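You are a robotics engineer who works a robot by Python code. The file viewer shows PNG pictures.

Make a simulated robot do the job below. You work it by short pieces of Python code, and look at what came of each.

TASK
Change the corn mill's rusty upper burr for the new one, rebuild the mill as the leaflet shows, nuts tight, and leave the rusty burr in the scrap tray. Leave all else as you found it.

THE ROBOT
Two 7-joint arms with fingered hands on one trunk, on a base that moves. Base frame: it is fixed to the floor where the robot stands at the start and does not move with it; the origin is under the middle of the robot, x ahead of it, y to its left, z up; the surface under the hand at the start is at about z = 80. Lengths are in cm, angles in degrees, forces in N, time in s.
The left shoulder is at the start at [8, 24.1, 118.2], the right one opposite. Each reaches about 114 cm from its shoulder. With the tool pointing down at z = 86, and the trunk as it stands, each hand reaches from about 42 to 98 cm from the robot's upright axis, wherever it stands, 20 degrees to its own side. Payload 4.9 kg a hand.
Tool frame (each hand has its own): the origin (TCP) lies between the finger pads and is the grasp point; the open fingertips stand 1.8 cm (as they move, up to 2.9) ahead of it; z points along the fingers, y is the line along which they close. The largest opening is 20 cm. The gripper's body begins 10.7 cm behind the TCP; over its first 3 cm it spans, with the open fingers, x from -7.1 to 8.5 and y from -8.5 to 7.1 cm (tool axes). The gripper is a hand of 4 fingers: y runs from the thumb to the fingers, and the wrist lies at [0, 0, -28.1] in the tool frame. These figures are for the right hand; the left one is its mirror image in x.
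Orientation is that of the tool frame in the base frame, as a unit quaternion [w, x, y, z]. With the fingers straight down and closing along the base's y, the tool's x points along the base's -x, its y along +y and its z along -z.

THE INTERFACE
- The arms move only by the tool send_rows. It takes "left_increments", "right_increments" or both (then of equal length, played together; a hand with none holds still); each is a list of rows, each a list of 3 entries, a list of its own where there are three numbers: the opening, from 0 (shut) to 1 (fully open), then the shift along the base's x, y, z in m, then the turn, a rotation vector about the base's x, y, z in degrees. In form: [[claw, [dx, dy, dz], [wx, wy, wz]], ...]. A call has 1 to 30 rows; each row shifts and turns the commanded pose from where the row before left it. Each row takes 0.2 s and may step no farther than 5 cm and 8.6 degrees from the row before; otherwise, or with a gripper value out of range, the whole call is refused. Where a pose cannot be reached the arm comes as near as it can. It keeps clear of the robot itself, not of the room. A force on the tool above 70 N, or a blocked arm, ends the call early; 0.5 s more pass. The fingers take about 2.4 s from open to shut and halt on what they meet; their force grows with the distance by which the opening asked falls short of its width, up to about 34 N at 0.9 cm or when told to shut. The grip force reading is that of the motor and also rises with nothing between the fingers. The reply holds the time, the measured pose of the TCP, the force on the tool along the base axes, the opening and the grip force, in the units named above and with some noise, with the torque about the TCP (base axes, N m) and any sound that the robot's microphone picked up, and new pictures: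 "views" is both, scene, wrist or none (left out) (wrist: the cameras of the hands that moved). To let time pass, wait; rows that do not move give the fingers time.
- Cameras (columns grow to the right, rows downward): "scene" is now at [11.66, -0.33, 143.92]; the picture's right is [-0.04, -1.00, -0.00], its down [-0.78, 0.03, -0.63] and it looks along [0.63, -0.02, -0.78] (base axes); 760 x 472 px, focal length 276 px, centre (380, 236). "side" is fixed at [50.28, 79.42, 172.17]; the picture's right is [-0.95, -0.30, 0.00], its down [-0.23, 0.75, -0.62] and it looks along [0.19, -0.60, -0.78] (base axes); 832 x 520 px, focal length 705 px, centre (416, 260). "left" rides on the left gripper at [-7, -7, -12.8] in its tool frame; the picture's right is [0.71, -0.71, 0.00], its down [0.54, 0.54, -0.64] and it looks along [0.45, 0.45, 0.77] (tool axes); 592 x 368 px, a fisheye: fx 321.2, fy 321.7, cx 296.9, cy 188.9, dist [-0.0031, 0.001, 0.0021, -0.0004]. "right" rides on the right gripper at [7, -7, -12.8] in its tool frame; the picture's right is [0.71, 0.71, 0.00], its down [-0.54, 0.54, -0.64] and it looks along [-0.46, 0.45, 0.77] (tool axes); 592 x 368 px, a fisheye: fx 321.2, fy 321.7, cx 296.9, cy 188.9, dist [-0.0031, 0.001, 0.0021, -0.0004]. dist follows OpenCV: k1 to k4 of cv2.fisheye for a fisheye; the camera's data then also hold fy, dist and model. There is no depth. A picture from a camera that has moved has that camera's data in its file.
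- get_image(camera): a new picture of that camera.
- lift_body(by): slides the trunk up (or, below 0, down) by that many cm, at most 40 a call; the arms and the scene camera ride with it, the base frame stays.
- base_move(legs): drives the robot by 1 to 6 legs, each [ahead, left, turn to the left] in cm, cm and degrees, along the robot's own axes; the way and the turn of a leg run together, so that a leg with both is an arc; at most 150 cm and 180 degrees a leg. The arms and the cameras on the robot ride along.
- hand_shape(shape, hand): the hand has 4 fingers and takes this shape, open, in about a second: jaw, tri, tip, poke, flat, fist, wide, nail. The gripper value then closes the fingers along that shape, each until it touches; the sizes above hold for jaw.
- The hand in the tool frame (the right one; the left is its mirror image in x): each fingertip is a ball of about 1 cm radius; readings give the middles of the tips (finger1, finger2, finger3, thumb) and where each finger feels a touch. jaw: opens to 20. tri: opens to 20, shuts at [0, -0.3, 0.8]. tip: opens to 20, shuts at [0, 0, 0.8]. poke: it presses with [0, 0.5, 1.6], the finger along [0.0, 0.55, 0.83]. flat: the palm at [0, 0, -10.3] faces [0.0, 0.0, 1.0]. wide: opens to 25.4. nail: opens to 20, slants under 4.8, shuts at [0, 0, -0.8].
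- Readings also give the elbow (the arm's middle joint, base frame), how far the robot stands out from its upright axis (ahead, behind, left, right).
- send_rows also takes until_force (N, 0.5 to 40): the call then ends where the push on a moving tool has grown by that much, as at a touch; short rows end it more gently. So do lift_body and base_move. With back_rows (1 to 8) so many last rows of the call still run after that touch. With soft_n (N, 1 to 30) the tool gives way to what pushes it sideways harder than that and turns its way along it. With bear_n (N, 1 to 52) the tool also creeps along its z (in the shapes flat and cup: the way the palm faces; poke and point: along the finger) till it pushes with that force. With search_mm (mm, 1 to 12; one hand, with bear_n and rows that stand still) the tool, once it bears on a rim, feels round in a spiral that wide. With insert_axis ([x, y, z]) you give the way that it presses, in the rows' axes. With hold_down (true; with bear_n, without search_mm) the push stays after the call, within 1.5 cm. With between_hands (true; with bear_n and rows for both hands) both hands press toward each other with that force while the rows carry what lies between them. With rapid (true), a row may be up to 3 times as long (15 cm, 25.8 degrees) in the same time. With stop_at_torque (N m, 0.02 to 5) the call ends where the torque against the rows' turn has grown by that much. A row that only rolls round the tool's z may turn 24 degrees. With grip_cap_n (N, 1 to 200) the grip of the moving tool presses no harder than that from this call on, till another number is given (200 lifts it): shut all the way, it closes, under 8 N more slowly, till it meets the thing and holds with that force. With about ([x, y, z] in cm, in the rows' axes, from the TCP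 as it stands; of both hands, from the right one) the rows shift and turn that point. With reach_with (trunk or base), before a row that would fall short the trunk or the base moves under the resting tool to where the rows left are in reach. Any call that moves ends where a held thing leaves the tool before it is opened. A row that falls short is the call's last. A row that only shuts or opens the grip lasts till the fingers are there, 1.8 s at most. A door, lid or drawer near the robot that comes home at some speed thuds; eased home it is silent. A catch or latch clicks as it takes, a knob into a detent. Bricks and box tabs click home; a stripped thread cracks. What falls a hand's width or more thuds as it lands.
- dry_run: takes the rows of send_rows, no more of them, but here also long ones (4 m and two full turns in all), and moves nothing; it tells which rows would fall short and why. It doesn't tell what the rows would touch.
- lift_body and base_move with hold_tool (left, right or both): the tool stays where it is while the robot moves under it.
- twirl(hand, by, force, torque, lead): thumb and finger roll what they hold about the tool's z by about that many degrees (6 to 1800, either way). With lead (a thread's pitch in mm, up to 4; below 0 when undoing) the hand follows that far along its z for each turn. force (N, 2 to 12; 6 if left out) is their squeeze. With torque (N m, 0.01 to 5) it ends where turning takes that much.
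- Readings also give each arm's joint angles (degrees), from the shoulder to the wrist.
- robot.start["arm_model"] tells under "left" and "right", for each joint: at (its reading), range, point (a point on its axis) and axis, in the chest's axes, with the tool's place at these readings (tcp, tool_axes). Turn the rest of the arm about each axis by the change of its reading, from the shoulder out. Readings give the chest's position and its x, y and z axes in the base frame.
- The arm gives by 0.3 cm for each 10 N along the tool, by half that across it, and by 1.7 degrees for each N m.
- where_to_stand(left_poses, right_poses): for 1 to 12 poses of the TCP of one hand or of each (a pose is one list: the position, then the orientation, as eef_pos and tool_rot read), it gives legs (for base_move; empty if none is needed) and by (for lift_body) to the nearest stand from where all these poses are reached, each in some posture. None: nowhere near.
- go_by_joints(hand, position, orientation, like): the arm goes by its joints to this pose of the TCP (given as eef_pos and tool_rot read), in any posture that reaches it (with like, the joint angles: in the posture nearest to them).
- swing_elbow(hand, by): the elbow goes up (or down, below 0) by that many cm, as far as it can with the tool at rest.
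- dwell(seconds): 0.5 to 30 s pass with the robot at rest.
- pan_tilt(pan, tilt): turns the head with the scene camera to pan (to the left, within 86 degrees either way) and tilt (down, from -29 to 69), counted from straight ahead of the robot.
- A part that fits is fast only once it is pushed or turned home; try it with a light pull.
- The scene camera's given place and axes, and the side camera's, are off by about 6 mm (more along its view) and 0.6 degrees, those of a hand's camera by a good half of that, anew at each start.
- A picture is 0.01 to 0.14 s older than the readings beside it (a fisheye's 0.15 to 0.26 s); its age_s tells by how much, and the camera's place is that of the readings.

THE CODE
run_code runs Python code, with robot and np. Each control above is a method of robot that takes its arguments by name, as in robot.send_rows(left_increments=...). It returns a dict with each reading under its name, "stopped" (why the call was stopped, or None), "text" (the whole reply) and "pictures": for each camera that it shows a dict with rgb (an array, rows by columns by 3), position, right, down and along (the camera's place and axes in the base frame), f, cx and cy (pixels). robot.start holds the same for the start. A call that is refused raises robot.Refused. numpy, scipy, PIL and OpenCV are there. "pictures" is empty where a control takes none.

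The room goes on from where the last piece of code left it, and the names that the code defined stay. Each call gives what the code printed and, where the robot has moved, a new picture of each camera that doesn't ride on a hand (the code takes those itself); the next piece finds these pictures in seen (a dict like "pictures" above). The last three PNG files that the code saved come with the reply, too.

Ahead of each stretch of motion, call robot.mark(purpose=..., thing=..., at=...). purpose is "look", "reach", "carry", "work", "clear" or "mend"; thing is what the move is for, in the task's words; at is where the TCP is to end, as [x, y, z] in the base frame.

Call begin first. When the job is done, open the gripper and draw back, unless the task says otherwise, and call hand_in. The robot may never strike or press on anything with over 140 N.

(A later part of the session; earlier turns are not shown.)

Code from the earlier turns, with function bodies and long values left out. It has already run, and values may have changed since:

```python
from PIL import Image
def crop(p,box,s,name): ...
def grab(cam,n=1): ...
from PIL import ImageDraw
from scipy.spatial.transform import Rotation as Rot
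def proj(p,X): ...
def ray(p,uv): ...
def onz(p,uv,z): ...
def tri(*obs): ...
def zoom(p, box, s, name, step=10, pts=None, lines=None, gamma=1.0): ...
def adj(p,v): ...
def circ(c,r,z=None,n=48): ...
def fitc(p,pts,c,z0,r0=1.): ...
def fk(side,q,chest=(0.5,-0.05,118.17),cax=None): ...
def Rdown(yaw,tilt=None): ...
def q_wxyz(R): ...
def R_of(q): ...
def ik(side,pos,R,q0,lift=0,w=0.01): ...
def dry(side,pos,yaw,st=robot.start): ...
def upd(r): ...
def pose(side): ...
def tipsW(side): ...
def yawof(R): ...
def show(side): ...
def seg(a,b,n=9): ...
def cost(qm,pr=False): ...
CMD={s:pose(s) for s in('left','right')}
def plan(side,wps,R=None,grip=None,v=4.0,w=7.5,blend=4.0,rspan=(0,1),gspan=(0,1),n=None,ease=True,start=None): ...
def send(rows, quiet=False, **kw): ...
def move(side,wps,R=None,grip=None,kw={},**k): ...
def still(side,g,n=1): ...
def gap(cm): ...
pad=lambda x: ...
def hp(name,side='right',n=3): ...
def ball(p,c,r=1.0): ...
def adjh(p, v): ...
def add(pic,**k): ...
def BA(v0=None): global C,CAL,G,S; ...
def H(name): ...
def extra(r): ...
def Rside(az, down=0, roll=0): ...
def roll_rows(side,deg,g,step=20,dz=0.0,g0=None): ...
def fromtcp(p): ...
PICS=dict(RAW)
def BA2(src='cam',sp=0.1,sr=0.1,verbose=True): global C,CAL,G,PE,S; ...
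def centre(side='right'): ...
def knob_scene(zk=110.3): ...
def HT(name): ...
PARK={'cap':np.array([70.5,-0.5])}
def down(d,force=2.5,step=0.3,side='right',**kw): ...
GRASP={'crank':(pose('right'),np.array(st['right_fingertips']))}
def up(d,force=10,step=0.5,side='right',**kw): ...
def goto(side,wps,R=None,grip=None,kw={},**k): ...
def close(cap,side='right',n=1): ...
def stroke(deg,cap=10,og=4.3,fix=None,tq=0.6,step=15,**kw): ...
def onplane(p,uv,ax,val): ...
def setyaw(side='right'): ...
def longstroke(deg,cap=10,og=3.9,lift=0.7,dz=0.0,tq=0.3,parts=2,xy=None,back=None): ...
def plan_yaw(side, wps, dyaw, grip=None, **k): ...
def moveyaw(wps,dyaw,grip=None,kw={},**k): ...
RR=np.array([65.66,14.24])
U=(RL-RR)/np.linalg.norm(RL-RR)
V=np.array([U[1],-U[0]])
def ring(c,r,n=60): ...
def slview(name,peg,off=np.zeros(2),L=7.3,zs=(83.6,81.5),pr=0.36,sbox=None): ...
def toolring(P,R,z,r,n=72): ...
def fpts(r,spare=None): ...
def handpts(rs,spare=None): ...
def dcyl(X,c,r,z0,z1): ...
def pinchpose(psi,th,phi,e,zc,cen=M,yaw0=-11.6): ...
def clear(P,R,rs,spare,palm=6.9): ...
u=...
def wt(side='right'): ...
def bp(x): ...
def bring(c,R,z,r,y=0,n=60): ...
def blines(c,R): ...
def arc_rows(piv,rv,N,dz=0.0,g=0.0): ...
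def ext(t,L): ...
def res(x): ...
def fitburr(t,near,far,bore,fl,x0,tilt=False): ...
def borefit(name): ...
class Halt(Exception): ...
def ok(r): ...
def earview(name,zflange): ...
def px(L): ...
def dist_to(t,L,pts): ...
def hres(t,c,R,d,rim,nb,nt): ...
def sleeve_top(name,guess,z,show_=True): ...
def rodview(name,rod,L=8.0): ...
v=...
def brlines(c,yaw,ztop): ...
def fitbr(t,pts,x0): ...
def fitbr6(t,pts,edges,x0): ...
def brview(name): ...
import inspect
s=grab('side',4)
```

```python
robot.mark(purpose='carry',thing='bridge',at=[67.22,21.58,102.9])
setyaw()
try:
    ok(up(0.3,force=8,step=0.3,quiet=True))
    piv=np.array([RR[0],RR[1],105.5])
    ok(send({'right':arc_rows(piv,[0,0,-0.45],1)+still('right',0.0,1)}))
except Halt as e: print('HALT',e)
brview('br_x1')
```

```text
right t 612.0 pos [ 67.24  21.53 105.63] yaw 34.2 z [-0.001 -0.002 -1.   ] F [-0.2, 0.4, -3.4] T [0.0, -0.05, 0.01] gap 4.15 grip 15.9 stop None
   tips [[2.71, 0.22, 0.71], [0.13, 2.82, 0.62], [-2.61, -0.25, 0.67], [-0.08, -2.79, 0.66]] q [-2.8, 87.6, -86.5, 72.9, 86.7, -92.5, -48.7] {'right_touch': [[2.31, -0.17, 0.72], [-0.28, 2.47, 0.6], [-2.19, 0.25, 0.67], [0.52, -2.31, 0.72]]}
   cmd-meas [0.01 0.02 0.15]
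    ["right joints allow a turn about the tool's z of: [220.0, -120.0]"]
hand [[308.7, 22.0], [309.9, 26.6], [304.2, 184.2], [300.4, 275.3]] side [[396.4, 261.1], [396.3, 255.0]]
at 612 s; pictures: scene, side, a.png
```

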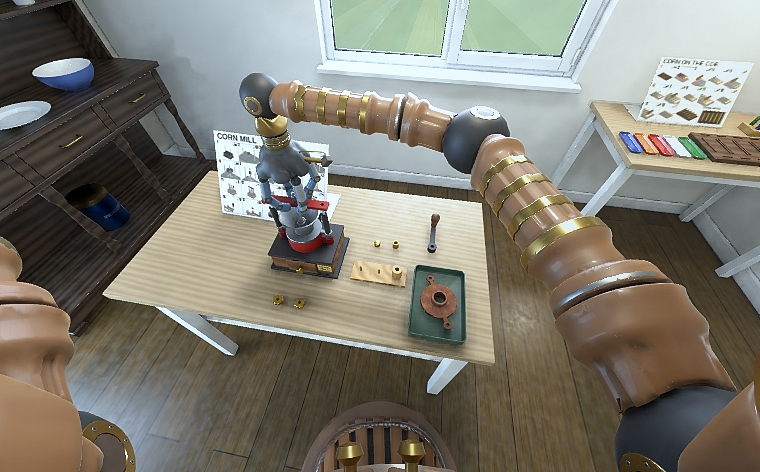

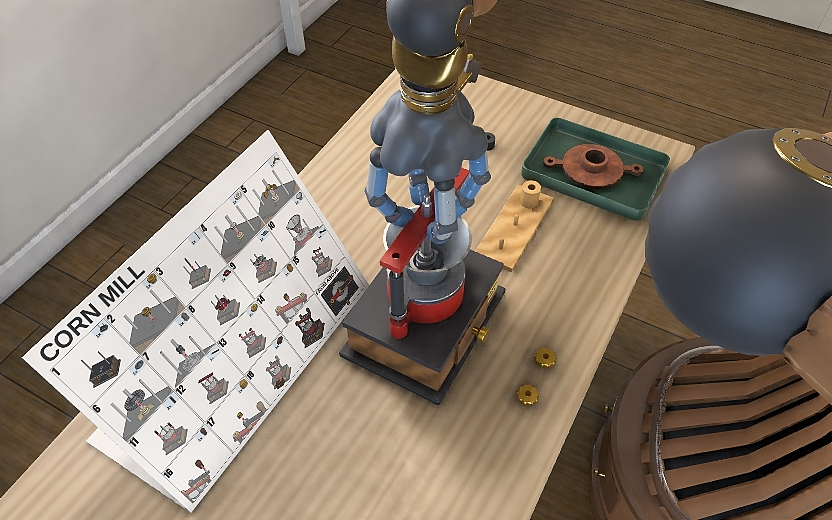

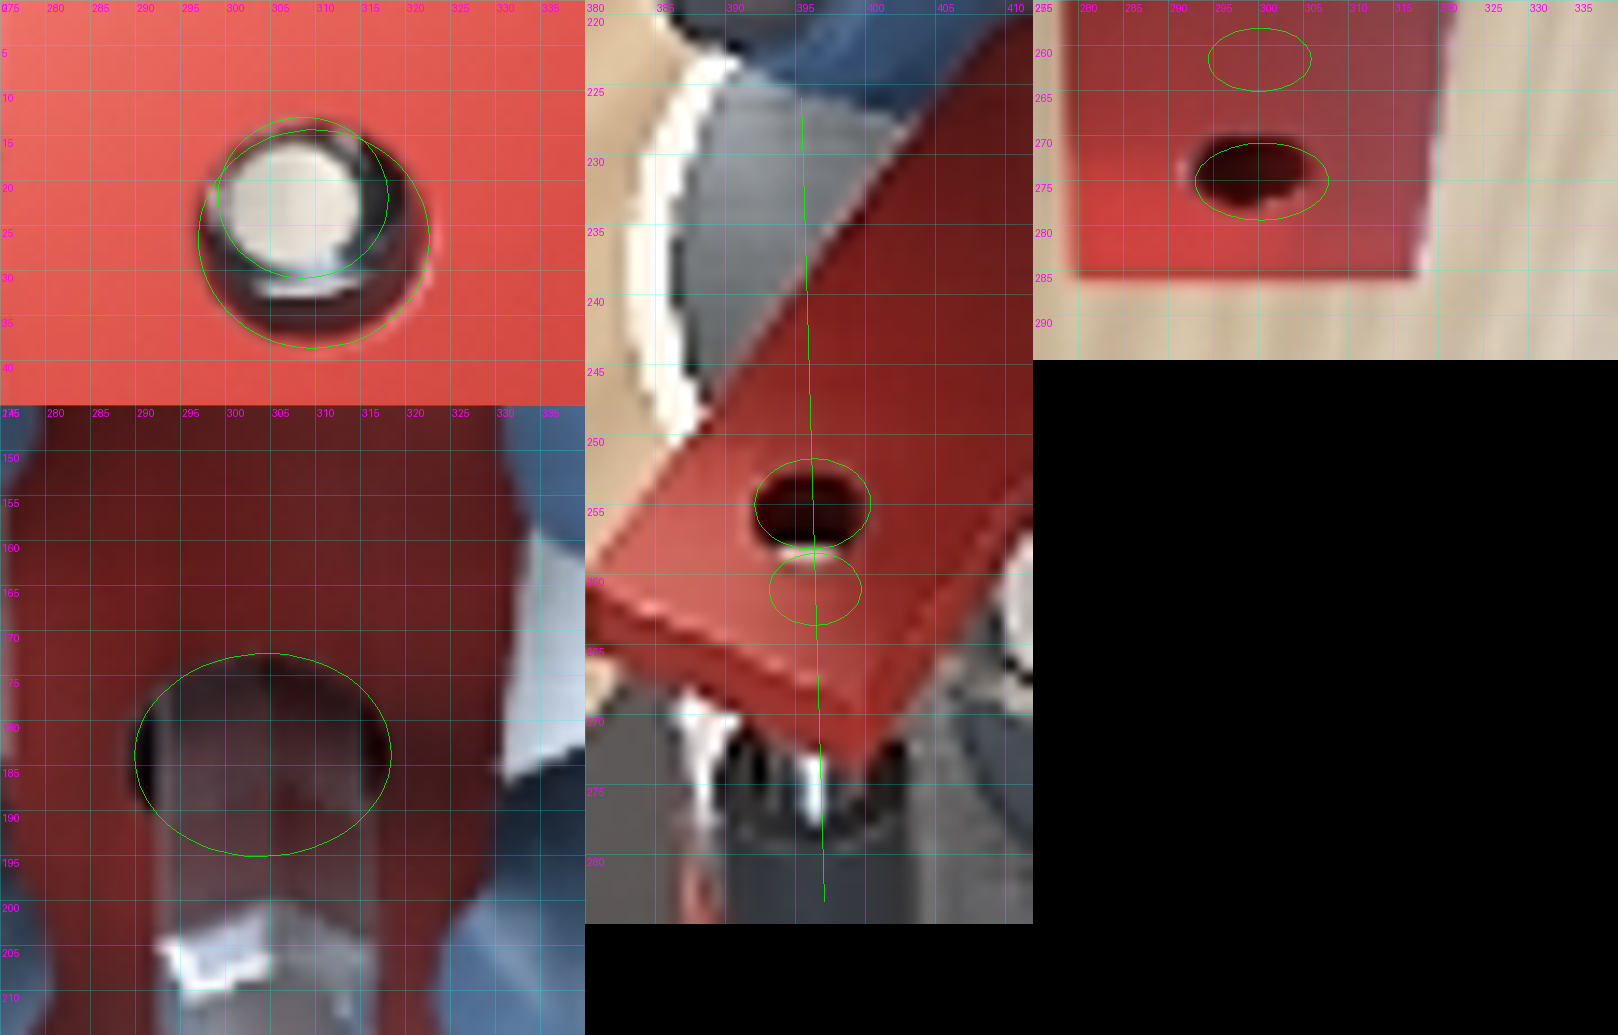

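```python
r=down(3.2,force=3.0,step=0.3)
brview('br_x2')
```

```text
right t 614.8 pos [ 67.18  21.51 103.09] yaw 34.2 z [ 0.  0. -1.] F [0.0, -0.1, -2.7] T [0.06, -0.01, -0.03] gap 4.15 grip 15.7 stop stopped in row 11 (right hand): the force on the tool changed by as much as was asked; the commanded pose now lies on the row's line, as far along as the tool got
   tips [[2.71, 0.22, 0.71], [0.13, 2.82, 0.62], [-2.61, -0.25, 0.67], [-0.08, -2.79, 0.66]] q [-2.8, 85.6, -87.2, 72.9, 84.9, -91.2, -48.8] {'right_touch': [[2.29, -0.19, 0.74], [-0.35, 2.41, 0.64], [-2.13, 0.18, 0.7], [0.52, -2.33, 0.76]]}
   cmd-meas [0. 0. 0.]
    ["right joints allow a turn about the tool's z of: [220.0, -120.0]", "stopped in row 11 (right hand): the force on the tool changed by as much as was asked; the commanded pose now lies on the row's line, as far along as the tool got"]
hand [[310.0, 34.1], [308.5, 27.5], [303.1, 184.7], [299.6, 275.3]] side [[396.4, 261.1], [396.6, 268.0]]
at 615 s; pictures: scene, side, a.png
```

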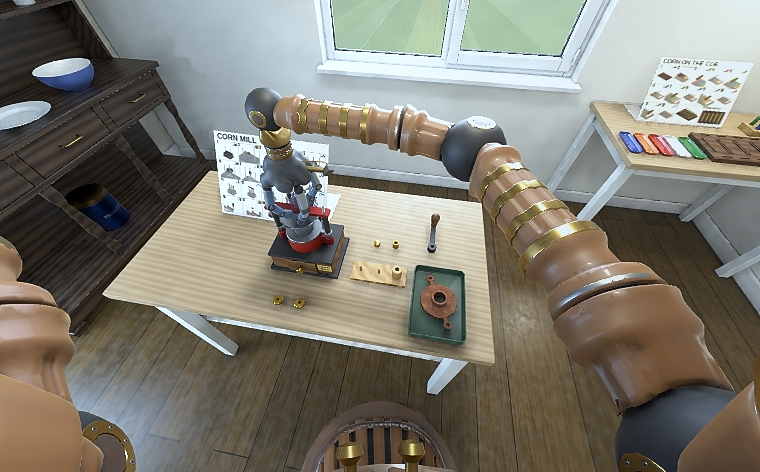

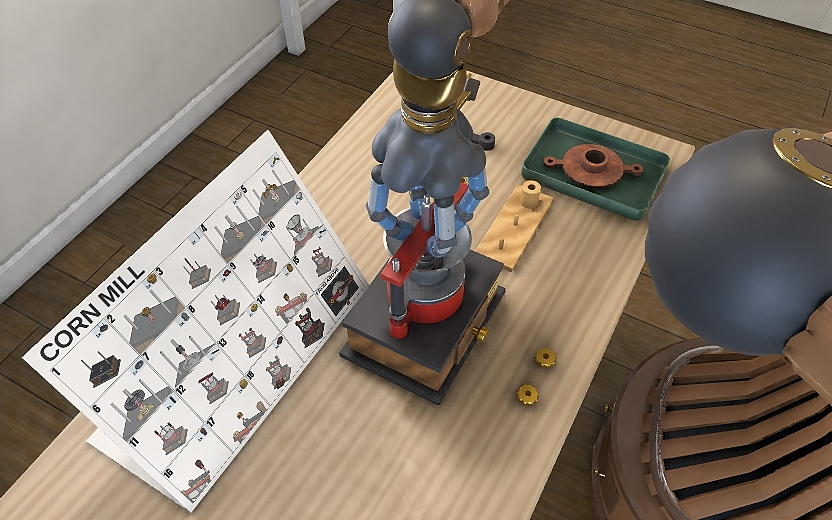

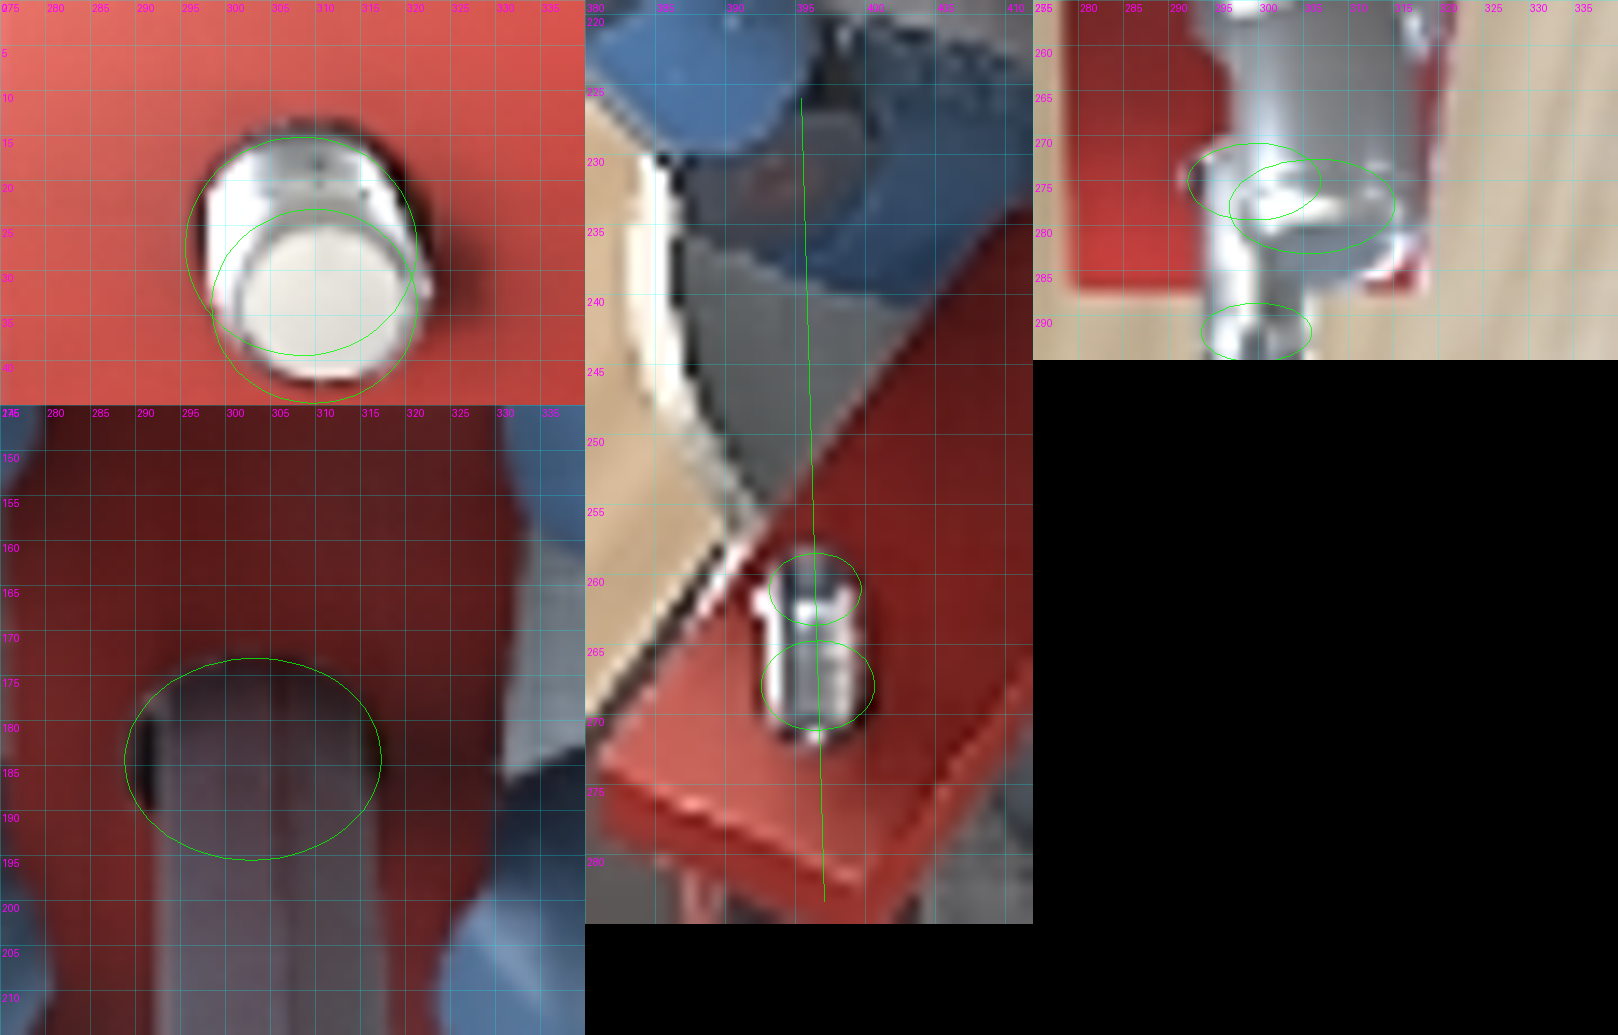

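```python
setyaw()
r=down(0.7,force=7,step=0.18)
print(robot.dwell(seconds=0.5)['text'][:0])
s=grab('side',6); sa=adj(s,CAL[:6])
print([k for k in PICS.keys()])
```

```text
right t 616.1 pos [ 67.21  21.52 103.07] yaw 34.2 z [-0.002 -0.001 -1.   ] F [-0.3, 0.2, -1.3] T [0.05, 0.0, -0.03] gap 4.15 grip 15.7 stop stopped in row 4 (right hand): the force on the tool changed by as much as was asked; the commanded pose now lies on the row's line, as far along as the tool got
   tips [[2.71, 0.22, 0.71], [0.13, 2.82, 0.62], [-2.61, -0.25, 0.67], [-0.08, -2.79, 0.66]] q [-2.9, 85.4, -87.0, 72.7, 84.7, -91.4, -48.9] {'right_touch': [[2.35, -0.21, 0.65], [-0.25, 2.27, 0.56], [-2.22, 0.17, 0.73], [0.47, -2.3, 0.73]]}
   cmd-meas [0. 0. 0.]
    ["right joints allow a turn about the tool's z of: [220.0, -120.0]", "stopped in row 4 (right hand): the force on the tool changed by as much as was asked; the commanded pose now lies on the row's line, as far along as the tool got"]

['r1', 'r2', 's2', 'r0', 'r3', 'r4', 'r5', 'r6', 'r7', 'r8', 'r9', 'r10', 's3', 'r11', 'r12', 'cap_parked', 'r13', 'r14', 'r15', 'r16', 'r17', 'r18', 'r19', 'r20', 'r21', 'crank_parked', 'r22', 'r23', 'r24', 'r25', 's4', 'bush_parked', 'r26', 'r27', 'r28', 'r29', 'r30', 'r31', 'r32', 'r33', 'r34', 'r35', 'r36', 'r37', 'r38', 'r39', 'r40', 'nutR_parked', 'r41', 'r42', 'r43', 'r44', 'r45', 'nutL_parked', 'r46', 's5', 'r47', 'r48', 'r49', 's6', 'r50', 'r51', 'bridge_parked', 'r52', 's7', 'hop_above', 'side_hop', 'scene_hop', 'hop_grip', 'hop_up1', 'hop_up', 'hop_down', 'hopper_parked', 'slR_above', 'slR_grip', 'slR_up', 'slR_peg', 's_slR_peg', 'slR_peg2', 's_slR_peg2', 'slR_peg3', 's_slR_peg3', 'slR_parked', 'slL_above', 'slL_grip', 'slL_up', 'slL_peg', 's_slL_peg', 'slL_peg3', 's_slL_peg3', 's_burr', 'slL_parked',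 'burr_a', 's_burr_a', 'burr_b', 's_burr_b', 'burr_c', 's_burr_c', 'burr_d', 'burr_e', 'burr_f', 'burr_g', 'burr_h', 's_burr_h', 'c_burr_h', 'burr_i', 'burr_j', 's_burr_j', 's_burr_k', 'burr_k', 's_burr_l', 'burr_l', 'tray_a', 's_tray', 'tray_b', 's_new', 'new_a', 'new_b', 'new_c', 's_new_c', 'shaft_a', 's_shaft_a', 'new_d', 'new_e', 'new_f', 'new_g', 'new_h', 'new_i', 'new_j', 's_new_j', 'new_k', 's_new_k', 'new_l', 's_new_l', 'new_m', 's_new_m', 'new_seated', 'hop2_a', 'hop2_b', 'hop2_c', 'hop2_d', 'hop2_e', 'hop2_f', 'slL2_a', 'slL2_b', 's_slL2_b', 'slL2_c', 'slL2_d', 's_slL2_d', 'slL2_e', 's_slL2_e', 'slL2_f', 's_slL2_f', 'slL2_g', 'slR2_a', 'slR2_b', 's_slR2_b', 'slR2_g', 'br_a', 'br_b', 'br_c', 's_br_c', 'br_d', 's_br_d', 'br_e', 's_br_e', 'br_f', 's_br_f', 'br_g', 's_br_g', 'br_x0', 's_br_x0', 'br_x1', 's_br_x1', 'br_x2', 's_br_x2']
at 617 s; pictures: scene, side
```

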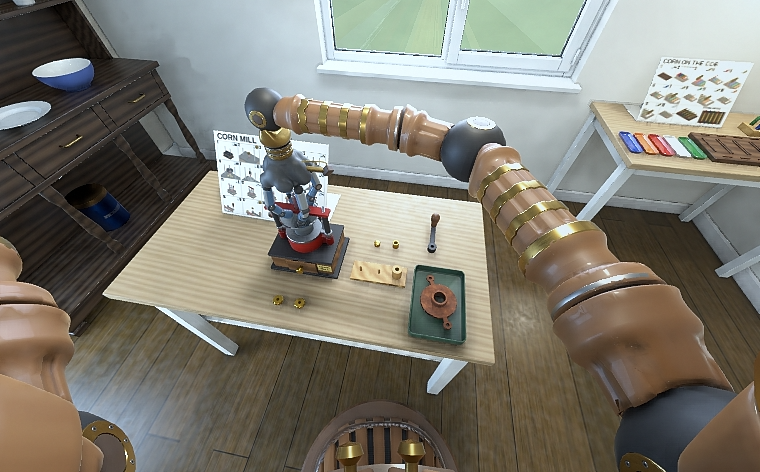

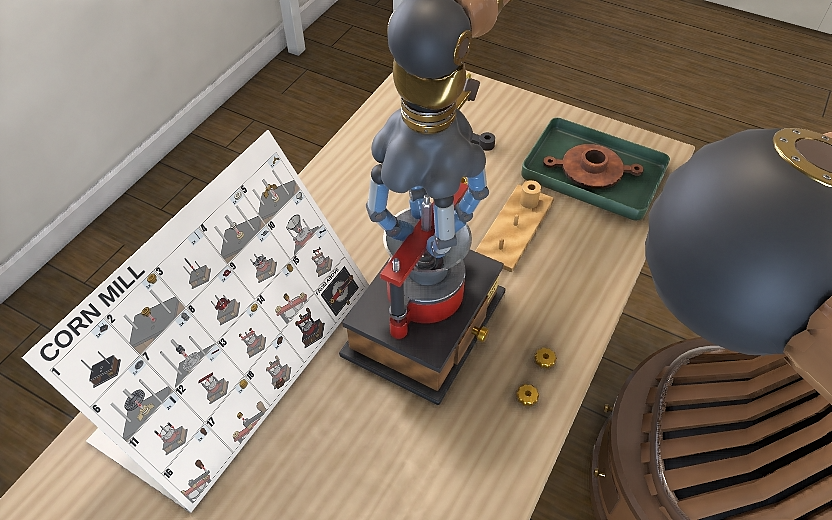

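```python
box=(375,245,425,300)
ims=[zoom(PICS[k],box,9,None,step=5) for k in ('s5','s6')]+[zoom(s,box,9,None,step=5)]
im=Image.new('RGB',(450*3,495*2))
for i,a in enumerate(ims): im.paste(a,(450*i,0))
box=(435,160,485,215)
ims=[zoom(PICS[k],box,9,None,step=5) for k in ('s5','s6')]+[zoom(s,box,9,None,step=5)]
for i,a in enumerate(ims): im.paste(a,(450*i,495))
im.save('a.png')
print(GRASP)
```

```text
{'crank': ((array([ 67.2 ,  21.86, 107.62]), Rotation.from_matrix(array([[-0.54274713,  0.83989125, -0.00286979],
                            [ 0.83989125,  0.54272912, -0.00527128],
                            [-0.00286979, -0.00527128, -0.99998199]]))), array([[ 2.04,  0.04,  0.78],
       [ 0.08,  2.21,  0.86],
       [-2.24,  0.  ,  0.73],
       [ 0.01, -1.99,  0.78]])), 'bush': ((array([ 67.38,  21.68, 105.37]), Rotation.from_matrix(array([[-0.54648671,  0.83746038, -0.00351874],
                            [ 0.83746038,  0.54649472,  0.00190548],
                            [ 0.00351874, -0.00190548, -0.99999199]]))), array([[ 2.06,  0.02,  0.79],
       [ 0.  ,  1.69,  0.76],
       [-1.59,  0.02,  0.69],
       [-0.05, -1.56,  0.78]])), 'nutR': ((array([ 65.8 ,  14.2 , 105.04]), Rotation.from_matrix(array([[ 8.67789554e-01, -4.96920567e-01, -3.35264859e-03],
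                            [-4.96912561e-01, -8.67795558e-01,  2.96234025e-03],
                            [-4.38146135e-03, -9.04714725e-04, -9.99989992e-01]]))), array([[ 2.12,  0.07,  0.78],
       [-0.03,  2.25,  0.8 ],
       [-2.22,  0.03,  0.67],
       [ 0.06, -2.25,  0.84]])), 'bridge': ((array([ 67.3 ,  21.9 , 103.16]), Rotation.from_matrix(array([[-5.46493172e-01,  8.37463547e-01, -1.46113676e-04],
                            [ 8.37455540e-01,  5.46487167e-01, -4.47147881e-03],
                            [-3.66485125e-03, -2.56599635e-03, -9.99989992e-01]]))), array([[ 2.69, -0.24,  0.66],
       [-0.26,  2.83,  0.67],
       [-2.87,  0.13,  0.68],
       [ 0.01, -2.95,  0.76]])), 'hopper': (array([ 67.11,  21.98, 100.89]), Rotation.from_matrix(array([[-5.46487167e-01,  8.37463547e-01,  2.56599635e-03],
                            [ 8.37455540e-01,  5.46493172e-01, -3.66485125e-03],
                            [-4.47147881e-03,  1.46113676e-04, -9.99989992e-01]]))), 'slR': (array([ 65.55,  14.34, 101.4 ]), Rotation.from_matrix(array([[-5.46487167e-01,  8.37463547e-01,  2.56599635e-03],
                            [ 8.37455540e-01,  5.46493172e-01, -3.66485125e-03],
                            [-4.47147881e-03,  1.46113676e-04, -9.99989992e-01]]))), 'slL': (array([ 68.77,  29.49, 101.59]), Rotation.from_matrix(array([[-5.48761537e-01,  8.35978921e-01, -1.39995800e-04],
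                            [ 8.35970921e-01,  5.48755537e-01, -4.46986590e-03],
                            [-3.65989020e-03, -2.56992290e-03, -9.99990000e-01]]))), 'burr': (array([66.06, 20.52, 95.93]), Rotation.from_matrix(array([[-0.73916824,  0.38150993,  0.55504999],
                            [ 0.3338047 ,  0.92327948, -0.1900774 ],
                            [-0.58498269,  0.04477912, -0.80980867]]))), 'new': (array([85.08, -9.54, 83.43]), Rotation.from_matrix(array([[-0.42519505,  0.90510017, -0.00168862],
                            [ 0.90510017,  0.42519705,  0.00107239],
                            [ 0.00168862, -0.00107239, -0.999998  ]])))}
at 617 s; pictures: a.png
```

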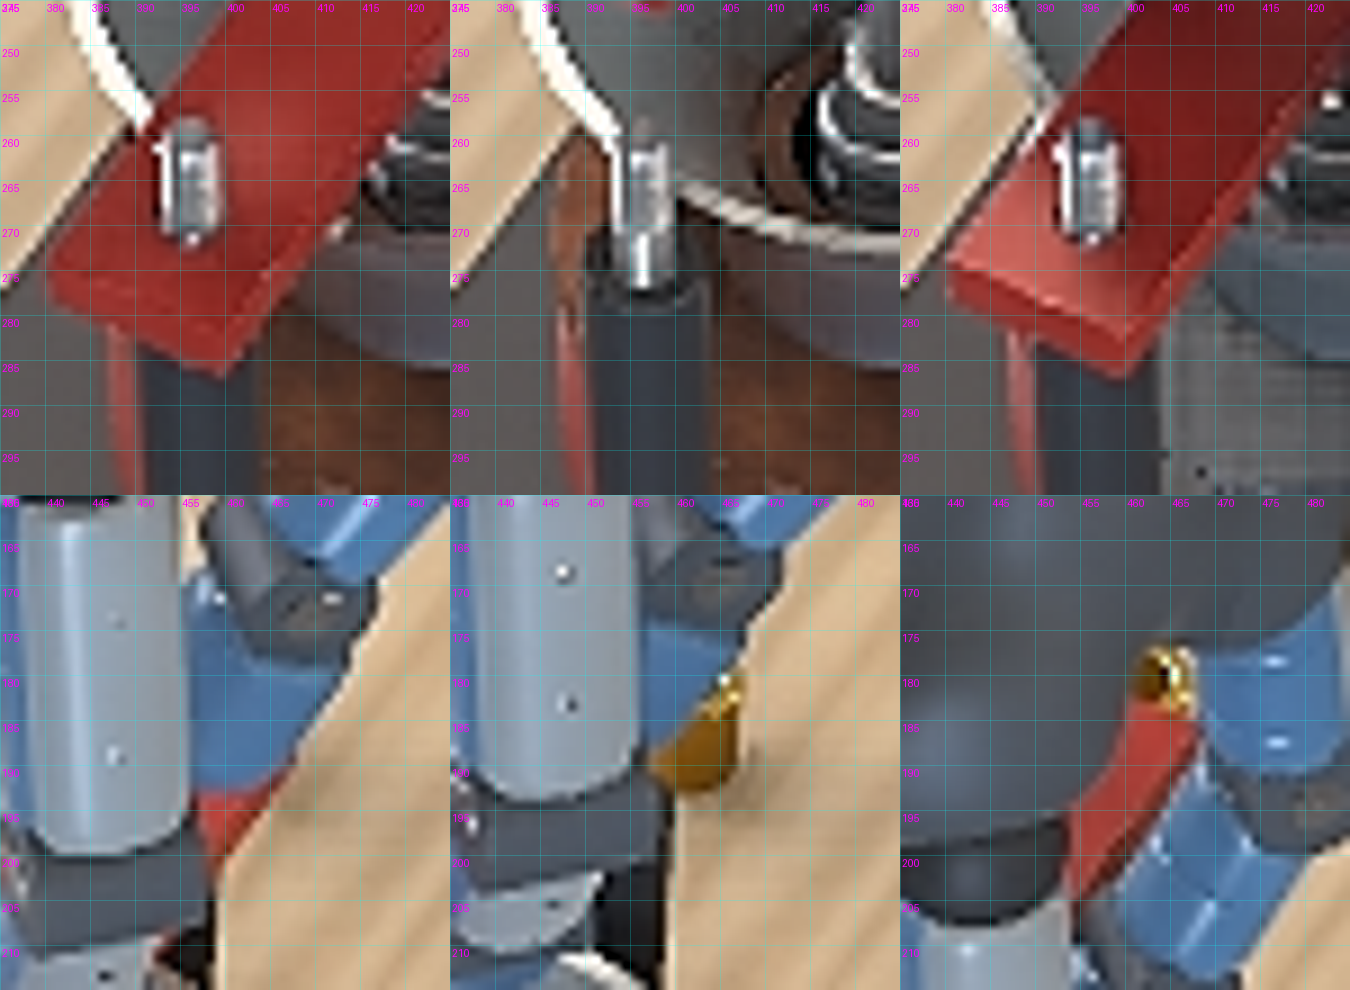

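```python
setyaw()
print(PARK)
try:
    robot.mark(purpose='clear',thing='bridge',at=[67.2,21.5,112.5])
    ok(send({'right':still('right',gap(6.2),1)},quiet=True))
    hp('br_seated')
    p0=CMD['right'][0]
    ok(move('right',[[p0[0],p0[1],112.5]],Rdown(33),gap(6.2),kw=dict(quiet=True),v=3.5))
    robot.mark(purpose='reach',thing='thumb nut',at=[48.2,23.1,81.95])
    ok(move('right',[[50,22.8,112.5],[48.2,23.1,100],[48.2,23.1,86]],Rdown(33),gap(4.8),v=4.5,blend=6))
except Halt as e: print('HALT',e)
hp('nR2_a'); t=HT('nR2_a')
s=grab('side',6); PICS['s_br_seated']=s; sa=adj(s,CAL[:6])
A=zoom(t,(240,80,370,210),7,'a.png',step=10,lines=[ring([48.2,23.1,z],r) for z,r in((81.6,1.25),(81.6,0.4),(80.15,0.88))])
zoom(s,(360,150,520,350),5,'b.png',step=0)
```

```text
{'cap': (array([70.58, -0.63, 81.83]), Rotation.from_matrix(array([[-1.      ,  0.      ,  0.      ],
                            [ 0.      ,  0.999998, -0.002   ],
                            [-0.      , -0.002   , -0.999998]]))), 'crank': (array([ 67.71, -19.99,  82.02]), Rotation.from_matrix(array([[-0.5433918 ,  0.83927505,  0.0185133 ],
                            [ 0.839315  ,  0.54358956, -0.00779245],
                            [-0.01660364,  0.01130414, -0.99979825]]))), 'bush': (array([69.39, -7.62, 82.41]), Rotation.from_matrix(array([[-0.54648671,  0.83746038, -0.00351874],
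                            [ 0.83746038,  0.54649472,  0.00190548],
                            [ 0.00351874, -0.00190548, -0.99999199]]))), 'nutR': (array([48.12, 23.13, 81.91]), Rotation.from_matrix(array([[-0.83874379, -0.54452359,  0.00170341],
                            [-0.54452359,  0.8387258 , -0.00575201],
                            [ 0.00170341, -0.00575201, -0.99998201]]))), 'nutL': (array([49.59, 29.94, 82.01]), Rotation.from_matrix(array([[-8.34229531e-01, -5.51417045e-01,  5.75591905e-04],
                            [-5.51417045e-01,  8.34227533e-01, -1.91464252e-03],
                            [ 5.75591905e-04, -1.91464252e-03, -9.99998001e-01]]))), 'bridge': (array([48.96, 26.4 , 82.94]), Rotation.from_matrix(array([[-0.54728547,  0.83694445,  0.00161441],
                            [ 0.83692846,  0.54728547, -0.00541867],
                            [-0.00541867, -0.00161441, -0.99998402]]))), 'hopper': (array([44.4 ,  4.12, 82.31]), Rotation.from_matrix(array([[-5.46487167e-01,  8.37463547e-01,  2.56599635e-03],
                            [ 8.37455540e-01,  5.46493172e-01, -3.66485125e-03],
                            [-4.47147881e-03,  1.46113676e-04, -9.99989992e-01]]))), 'slR': (array([57.96, -1.35, 88.64]), Rotation.from_matrix(array([[-0.54875689,  0.83598041,  0.00161995],
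                            [ 0.83596441,  0.54875689, -0.00541982],
                            [-0.00541982, -0.00161995, -0.999984  ]]))), 'slL': (array([59.28,  4.77, 88.85]), Rotation.from_matrix(array([[-5.48761537e-01,  8.35978921e-01, -1.39995800e-04],
                            [ 8.35970921e-01,  5.48755537e-01, -4.46986590e-03],
                            [-3.65989020e-03, -2.56992290e-03, -9.99990000e-01]])))}
right t 622.3 pos [48.27 22.93 85.84] yaw 33.1 z [-0.003 -0.003 -1.   ] F [-0.1, 0.1, 0.6] T [0.02, -0.03, 0.0] gap 4.69 grip 0.2 stop None
   tips [[3.34, 0.0, 0.76], [-0.02, 3.36, 0.81], [-3.23, 0.01, 0.78], [0.0, -3.34, 0.76]] q [-2.6, 74.3, -98.8, 94.4, 73.5, -82.7, -23.9] {}
   cmd-meas [-0.07  0.17  0.16]
    ["right joints allow a turn about the tool's z of: [220.0, -150.0]"]
at 622 s; pictures: scene, side, a.png, b.png
```

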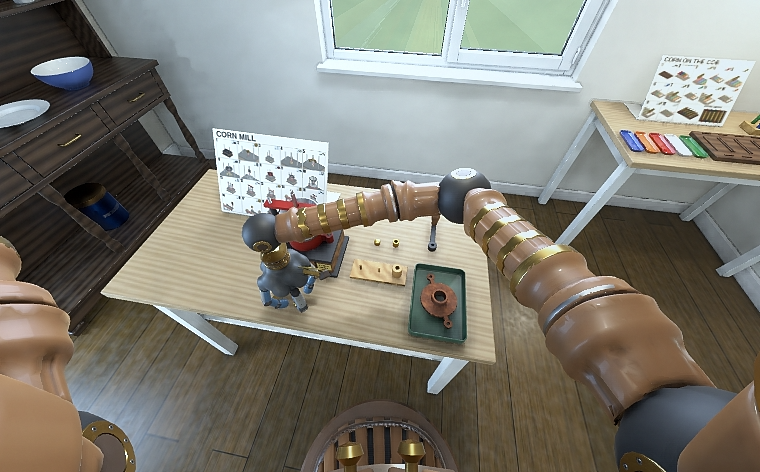

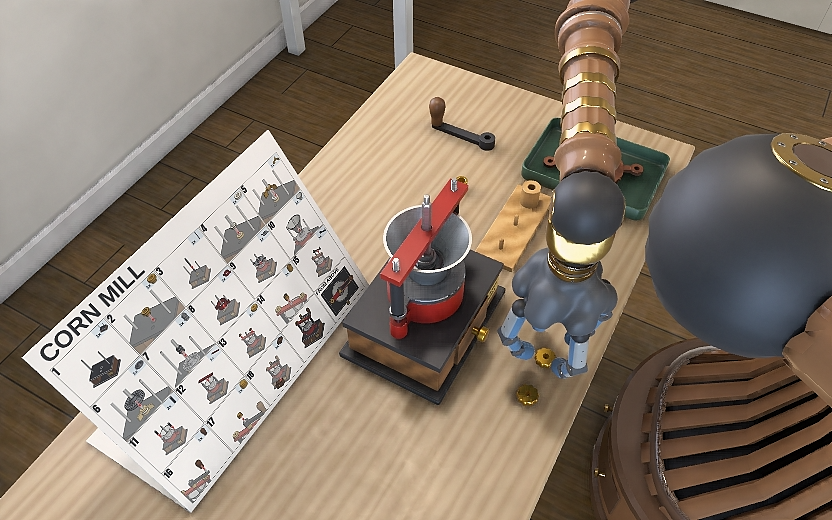

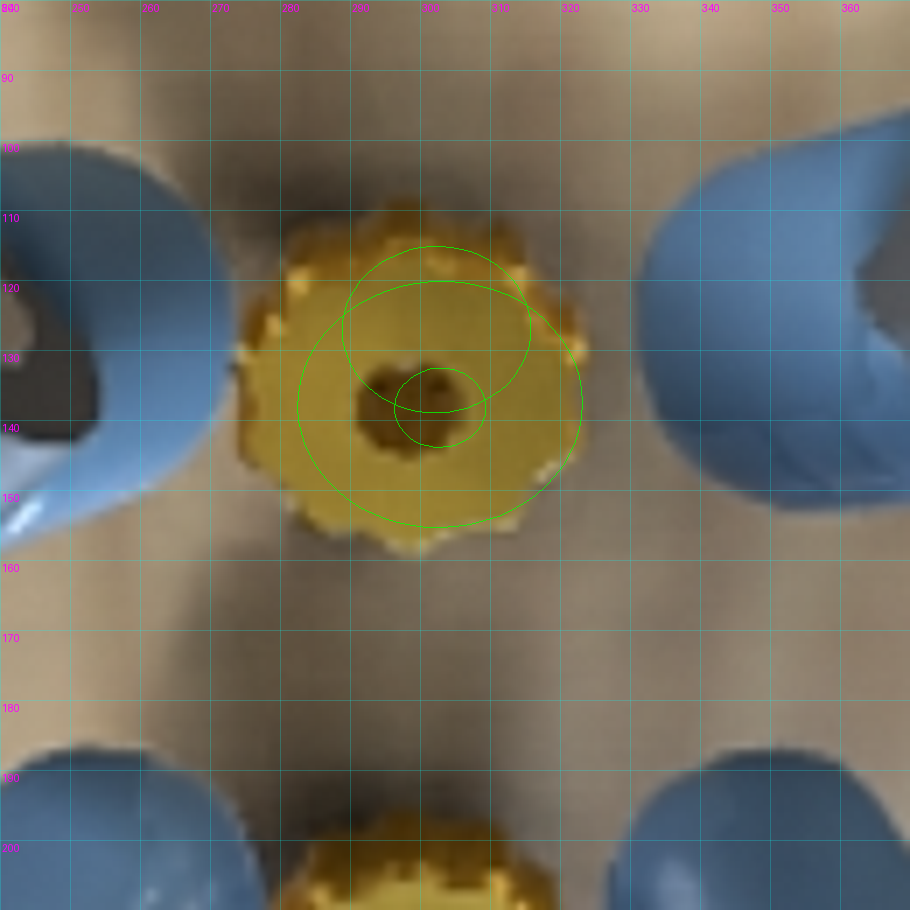

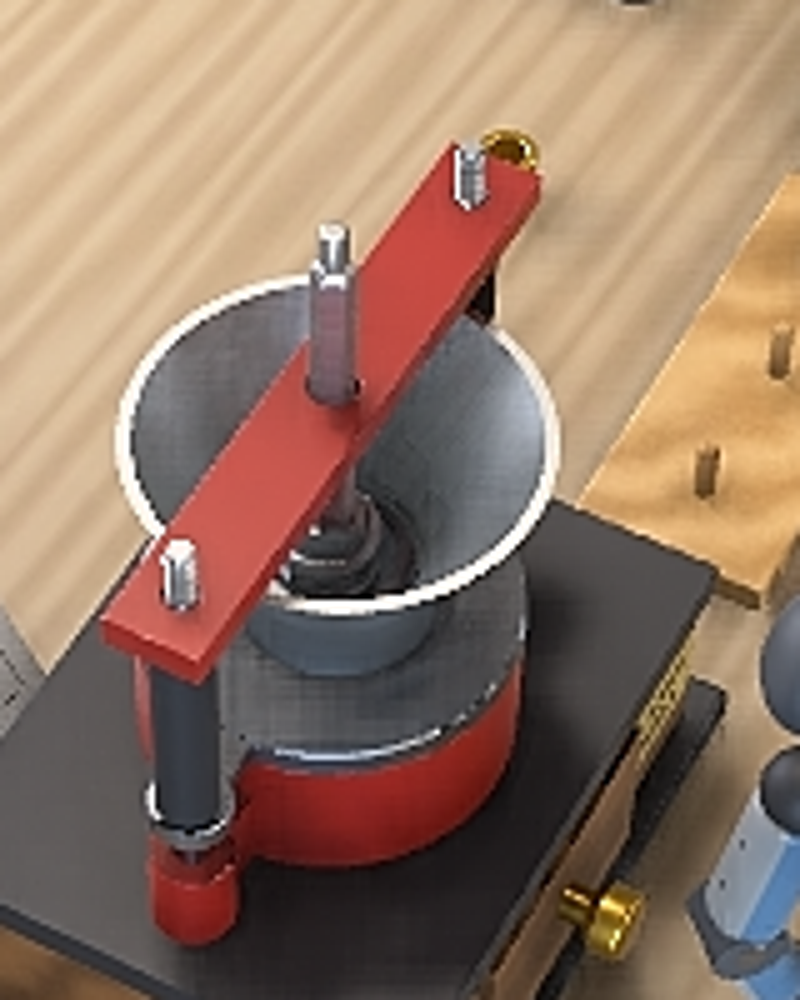

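```python
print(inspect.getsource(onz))
print(onz(t,298.7,138.7,81.57))
u,v=proj(sa,[[48.2,23.1,81.57]])[0]
zoom(sa,(u-35,v-20,u+20,v+55),12,'b.png',step=5,lines=[ring([48.2,23.1,81.57],0.45),ring([49.6,29.95,81.57],0.45)])
zoom(t,(260,190,340,270),10,'a.png',step=5,lines=[ring([49.6,29.95,81.57],0.45)])
```

```text
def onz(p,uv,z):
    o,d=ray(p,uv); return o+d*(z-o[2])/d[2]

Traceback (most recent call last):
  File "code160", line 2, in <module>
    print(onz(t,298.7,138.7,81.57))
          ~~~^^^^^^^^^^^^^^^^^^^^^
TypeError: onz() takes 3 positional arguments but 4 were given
at 622 s; pictures: none, as the robot has not moved
```

```python
print(onz(t,(298.7,138.7),81.57))
u,v=proj(sa,[[48.2,23.1,81.57]])[0]
zoom(sa,(u-35,v-20,u+20,v+55),12,'b.png',step=5,lines=[ring([48.2,23.1,81.57],0.45),ring([49.6,29.95,81.57],0.45)])
zoom(t,(260,190,340,270),10,'a.png',step=5,lines=[ring([49.6,29.95,81.57],0.45)])
```

```text
[48.4610188  23.09092188 81.57      ]
at 622 s; pictures: b.png, a.png
```

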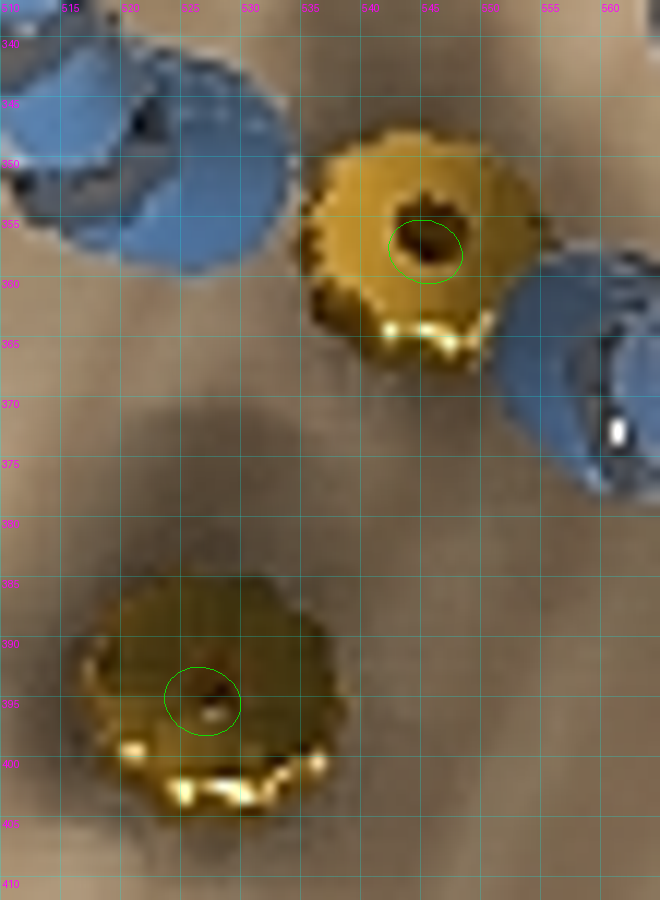

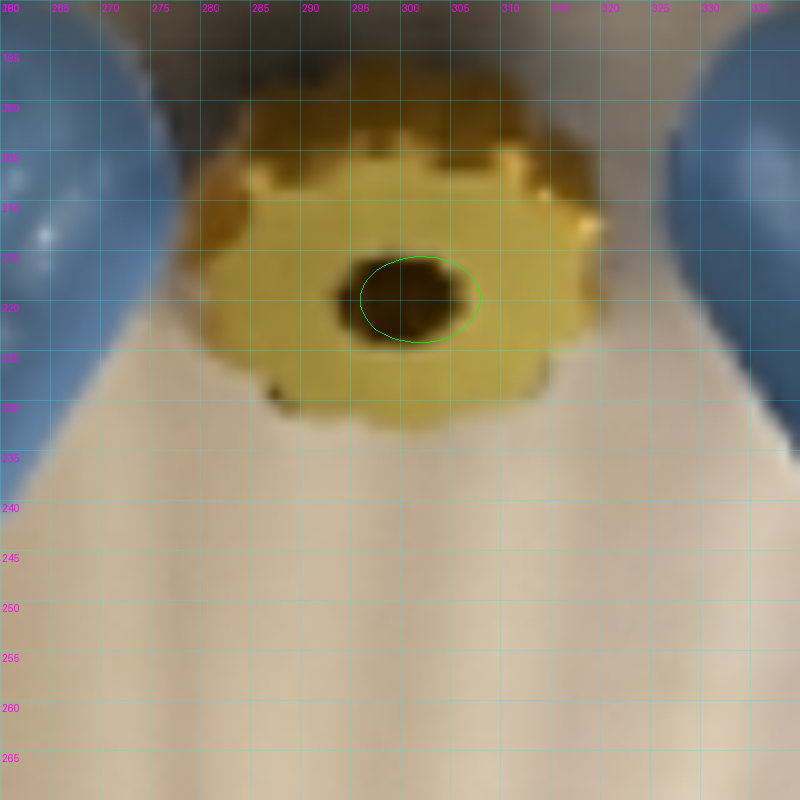

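```python
r=robot.get_image(camera='right'); print({k:r[k] for k in r if 'eef' in k})
print(onz(t,(299.8,220),81.57))
try:
    ok(move('right',[[48.3,23.05,82.0]],Rdown(33),gap(4.6),kw=dict(until_force=8),v=1.5))
    ok(close(10)); centre()
except Halt as e: print('HALT',e)
hp('nR2_b'); t=HT('nR2_b'); c=centre()
zoom(t,(255,130,350,225),9,'a.png',step=5,lines=[ring([c[0],c[1],81.57],0.45)])
```

```text
{}
[49.76424659 29.91245486 81.57      ]
right t 624.3 pos [48.23 23.04 81.99] yaw 33.1 z [-0.004 -0.001 -1.   ] F [0.0, -0.3, 1.4] T [-0.01, -0.03, 0.01] gap 4.65 grip 0.0 stop None
   tips [[3.34, 0.0, 0.76], [-0.01, 3.24, 0.76], [-3.23, 0.01, 0.78], [0.0, -3.34, 0.76]] q [-2.8, 71.4, -100.5, 92.1, 70.8, -80.6, -24.9] {'right_touch': [None, None, [-3.25, 0.0, 1.99], None]}
   cmd-meas [0.07 0.01 0.01]
    ["right joints allow a turn about the tool's z of: [230.0, -150.0]"]
right t 625.2 pos [48.23 23.11 82.1 ] yaw 33.2 z [-0.002  0.001 -1.   ] F [0.3, 0.2, 4.3] T [0.09, -0.04, 0.0] gap 2.34 grip 1.5 stop None
   tips [[2.33, 0.05, 0.87], [0.1, 2.31, 0.91], [-2.4, 0.02, 0.86], [0.01, -2.32, 0.93]] q [-2.8, 71.5, -100.5, 92.2, 70.8, -80.6, -24.9] {'right_touch': [[1.35, -0.07, 0.87], [-0.24, 1.9, 1.5], [-1.93, 0.05, 1.55], [0.18, -1.46, 0.89]]}
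   cmd-meas [ 0.07 -0.06 -0.1 ]
    ["right joints allow a turn about the tool's z of: [230.0, -150.0]"]
   centre tool [-0.04 -0.  ] r 2.34 world [48.26 23.13 81.21]
   centre tool [-0.04 -0.  ] r 2.34 world [48.26 23.13 81.21]
at 625 s; pictures: scene, side, a.png
```

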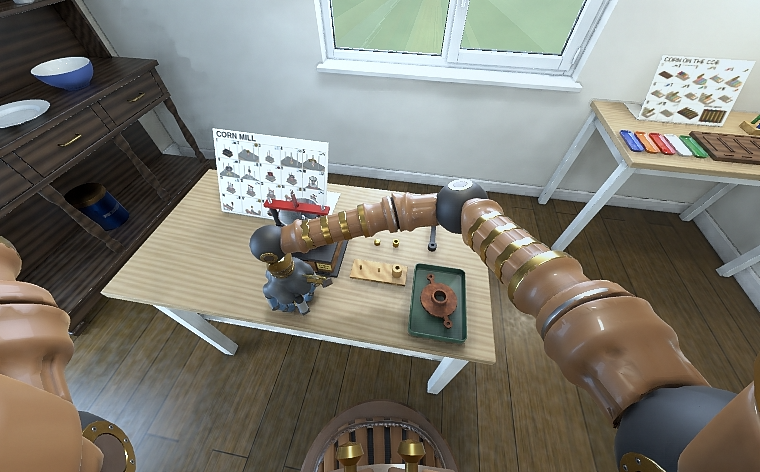

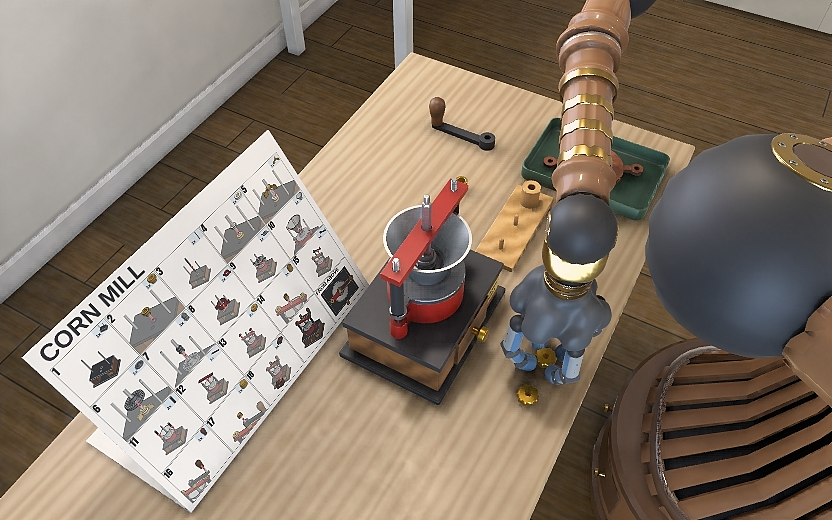

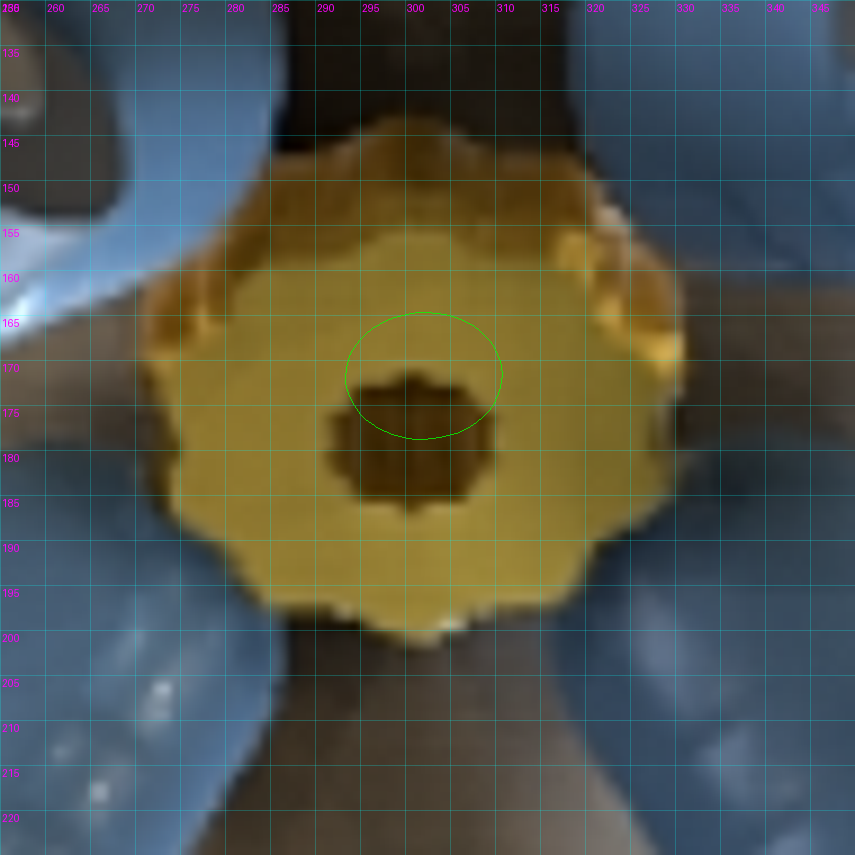

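```python
ks=['r27','r28','r36','r39','r40','nutR_parked','r42','r43','r44','r45','nutL_parked','nR2_b']
im=Image.new('RGB',(4*400,3*400))
for i,k in enumerate(ks):
    p=PICS[k]; a=zoom(p,(262,130,342,210),5,None,step=10)
    ImageDraw.Draw(a).text((150,385),k+' '+str(p['tcp'][0].round(2))+' %.0f'%yawof(p['tcp'][1]),fill=(255,255,255))
    im.paste(a,(400*(i%4),400*(i//4)))
im.save('a.png')
for k in ks: print(k,PICS[k]['tips'].round(2).tolist())
```

```text
r27 [[2.2, -0.01, 0.82], [-0.12, 2.13, 0.7], [-2.15, 0.02, 0.82], [-0.07, -2.28, 0.67]]
r28 [[2.25, 0.32, 0.81], [-0.13, 2.15, 0.85], [-1.98, -0.21, 0.73], [-0.05, -2.17, 0.66]]
r36 [[2.27, -0.12, 0.82], [0.08, 2.3, 0.66], [-2.2, -0.02, 0.83], [-0.05, -2.2, 0.78]]
r39 [[2.12, 0.0, 0.73], [-0.03, 2.25, 0.8], [-2.32, -0.02, 0.82], [0.06, -2.25, 0.84]]
r40 [[2.12, 0.0, 0.73], [0.06, 2.25, 0.65], [-2.22, 0.05, 0.68], [0.06, -2.25, 0.84]]
nutR_parked [[3.14, -0.02, 0.79], [0.02, 3.1, 0.84], [-3.18, -0.02, 0.78], [-0.05, -3.16, 0.79]]
r42 [[2.1, -0.07, 0.79], [0.0, 2.29, 0.74], [-2.28, -0.13, 0.76], [0.02, -1.96, 0.82]]
r43 [[2.2, 0.0, 0.78], [0.0, 2.34, 0.84], [-2.33, 0.0, 0.85], [0.08, -2.01, 0.74]]
r44 [[2.2, 0.0, 0.78], [0.01, 2.22, 0.88], [-2.26, 0.11, 0.86], [-0.03, -2.22, 0.69]]
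r45 [[2.2, 0.0, 0.78], [0.15, 2.26, 0.76], [-2.1, -0.02, 0.83], [-0.03, -2.25, 0.74]]
nutL_parked [[3.09, 0.0, 0.86], [-0.04, 3.01, 0.82], [-3.11, -0.01, 0.98], [0.0, -3.25, 0.91]]
nR2_b [[2.33, 0.05, 0.87], [0.1, 2.31, 0.91], [-2.4, 0.02, 0.86], [0.01, -2.32, 0.93]]
at 625 s; pictures: a.png
```

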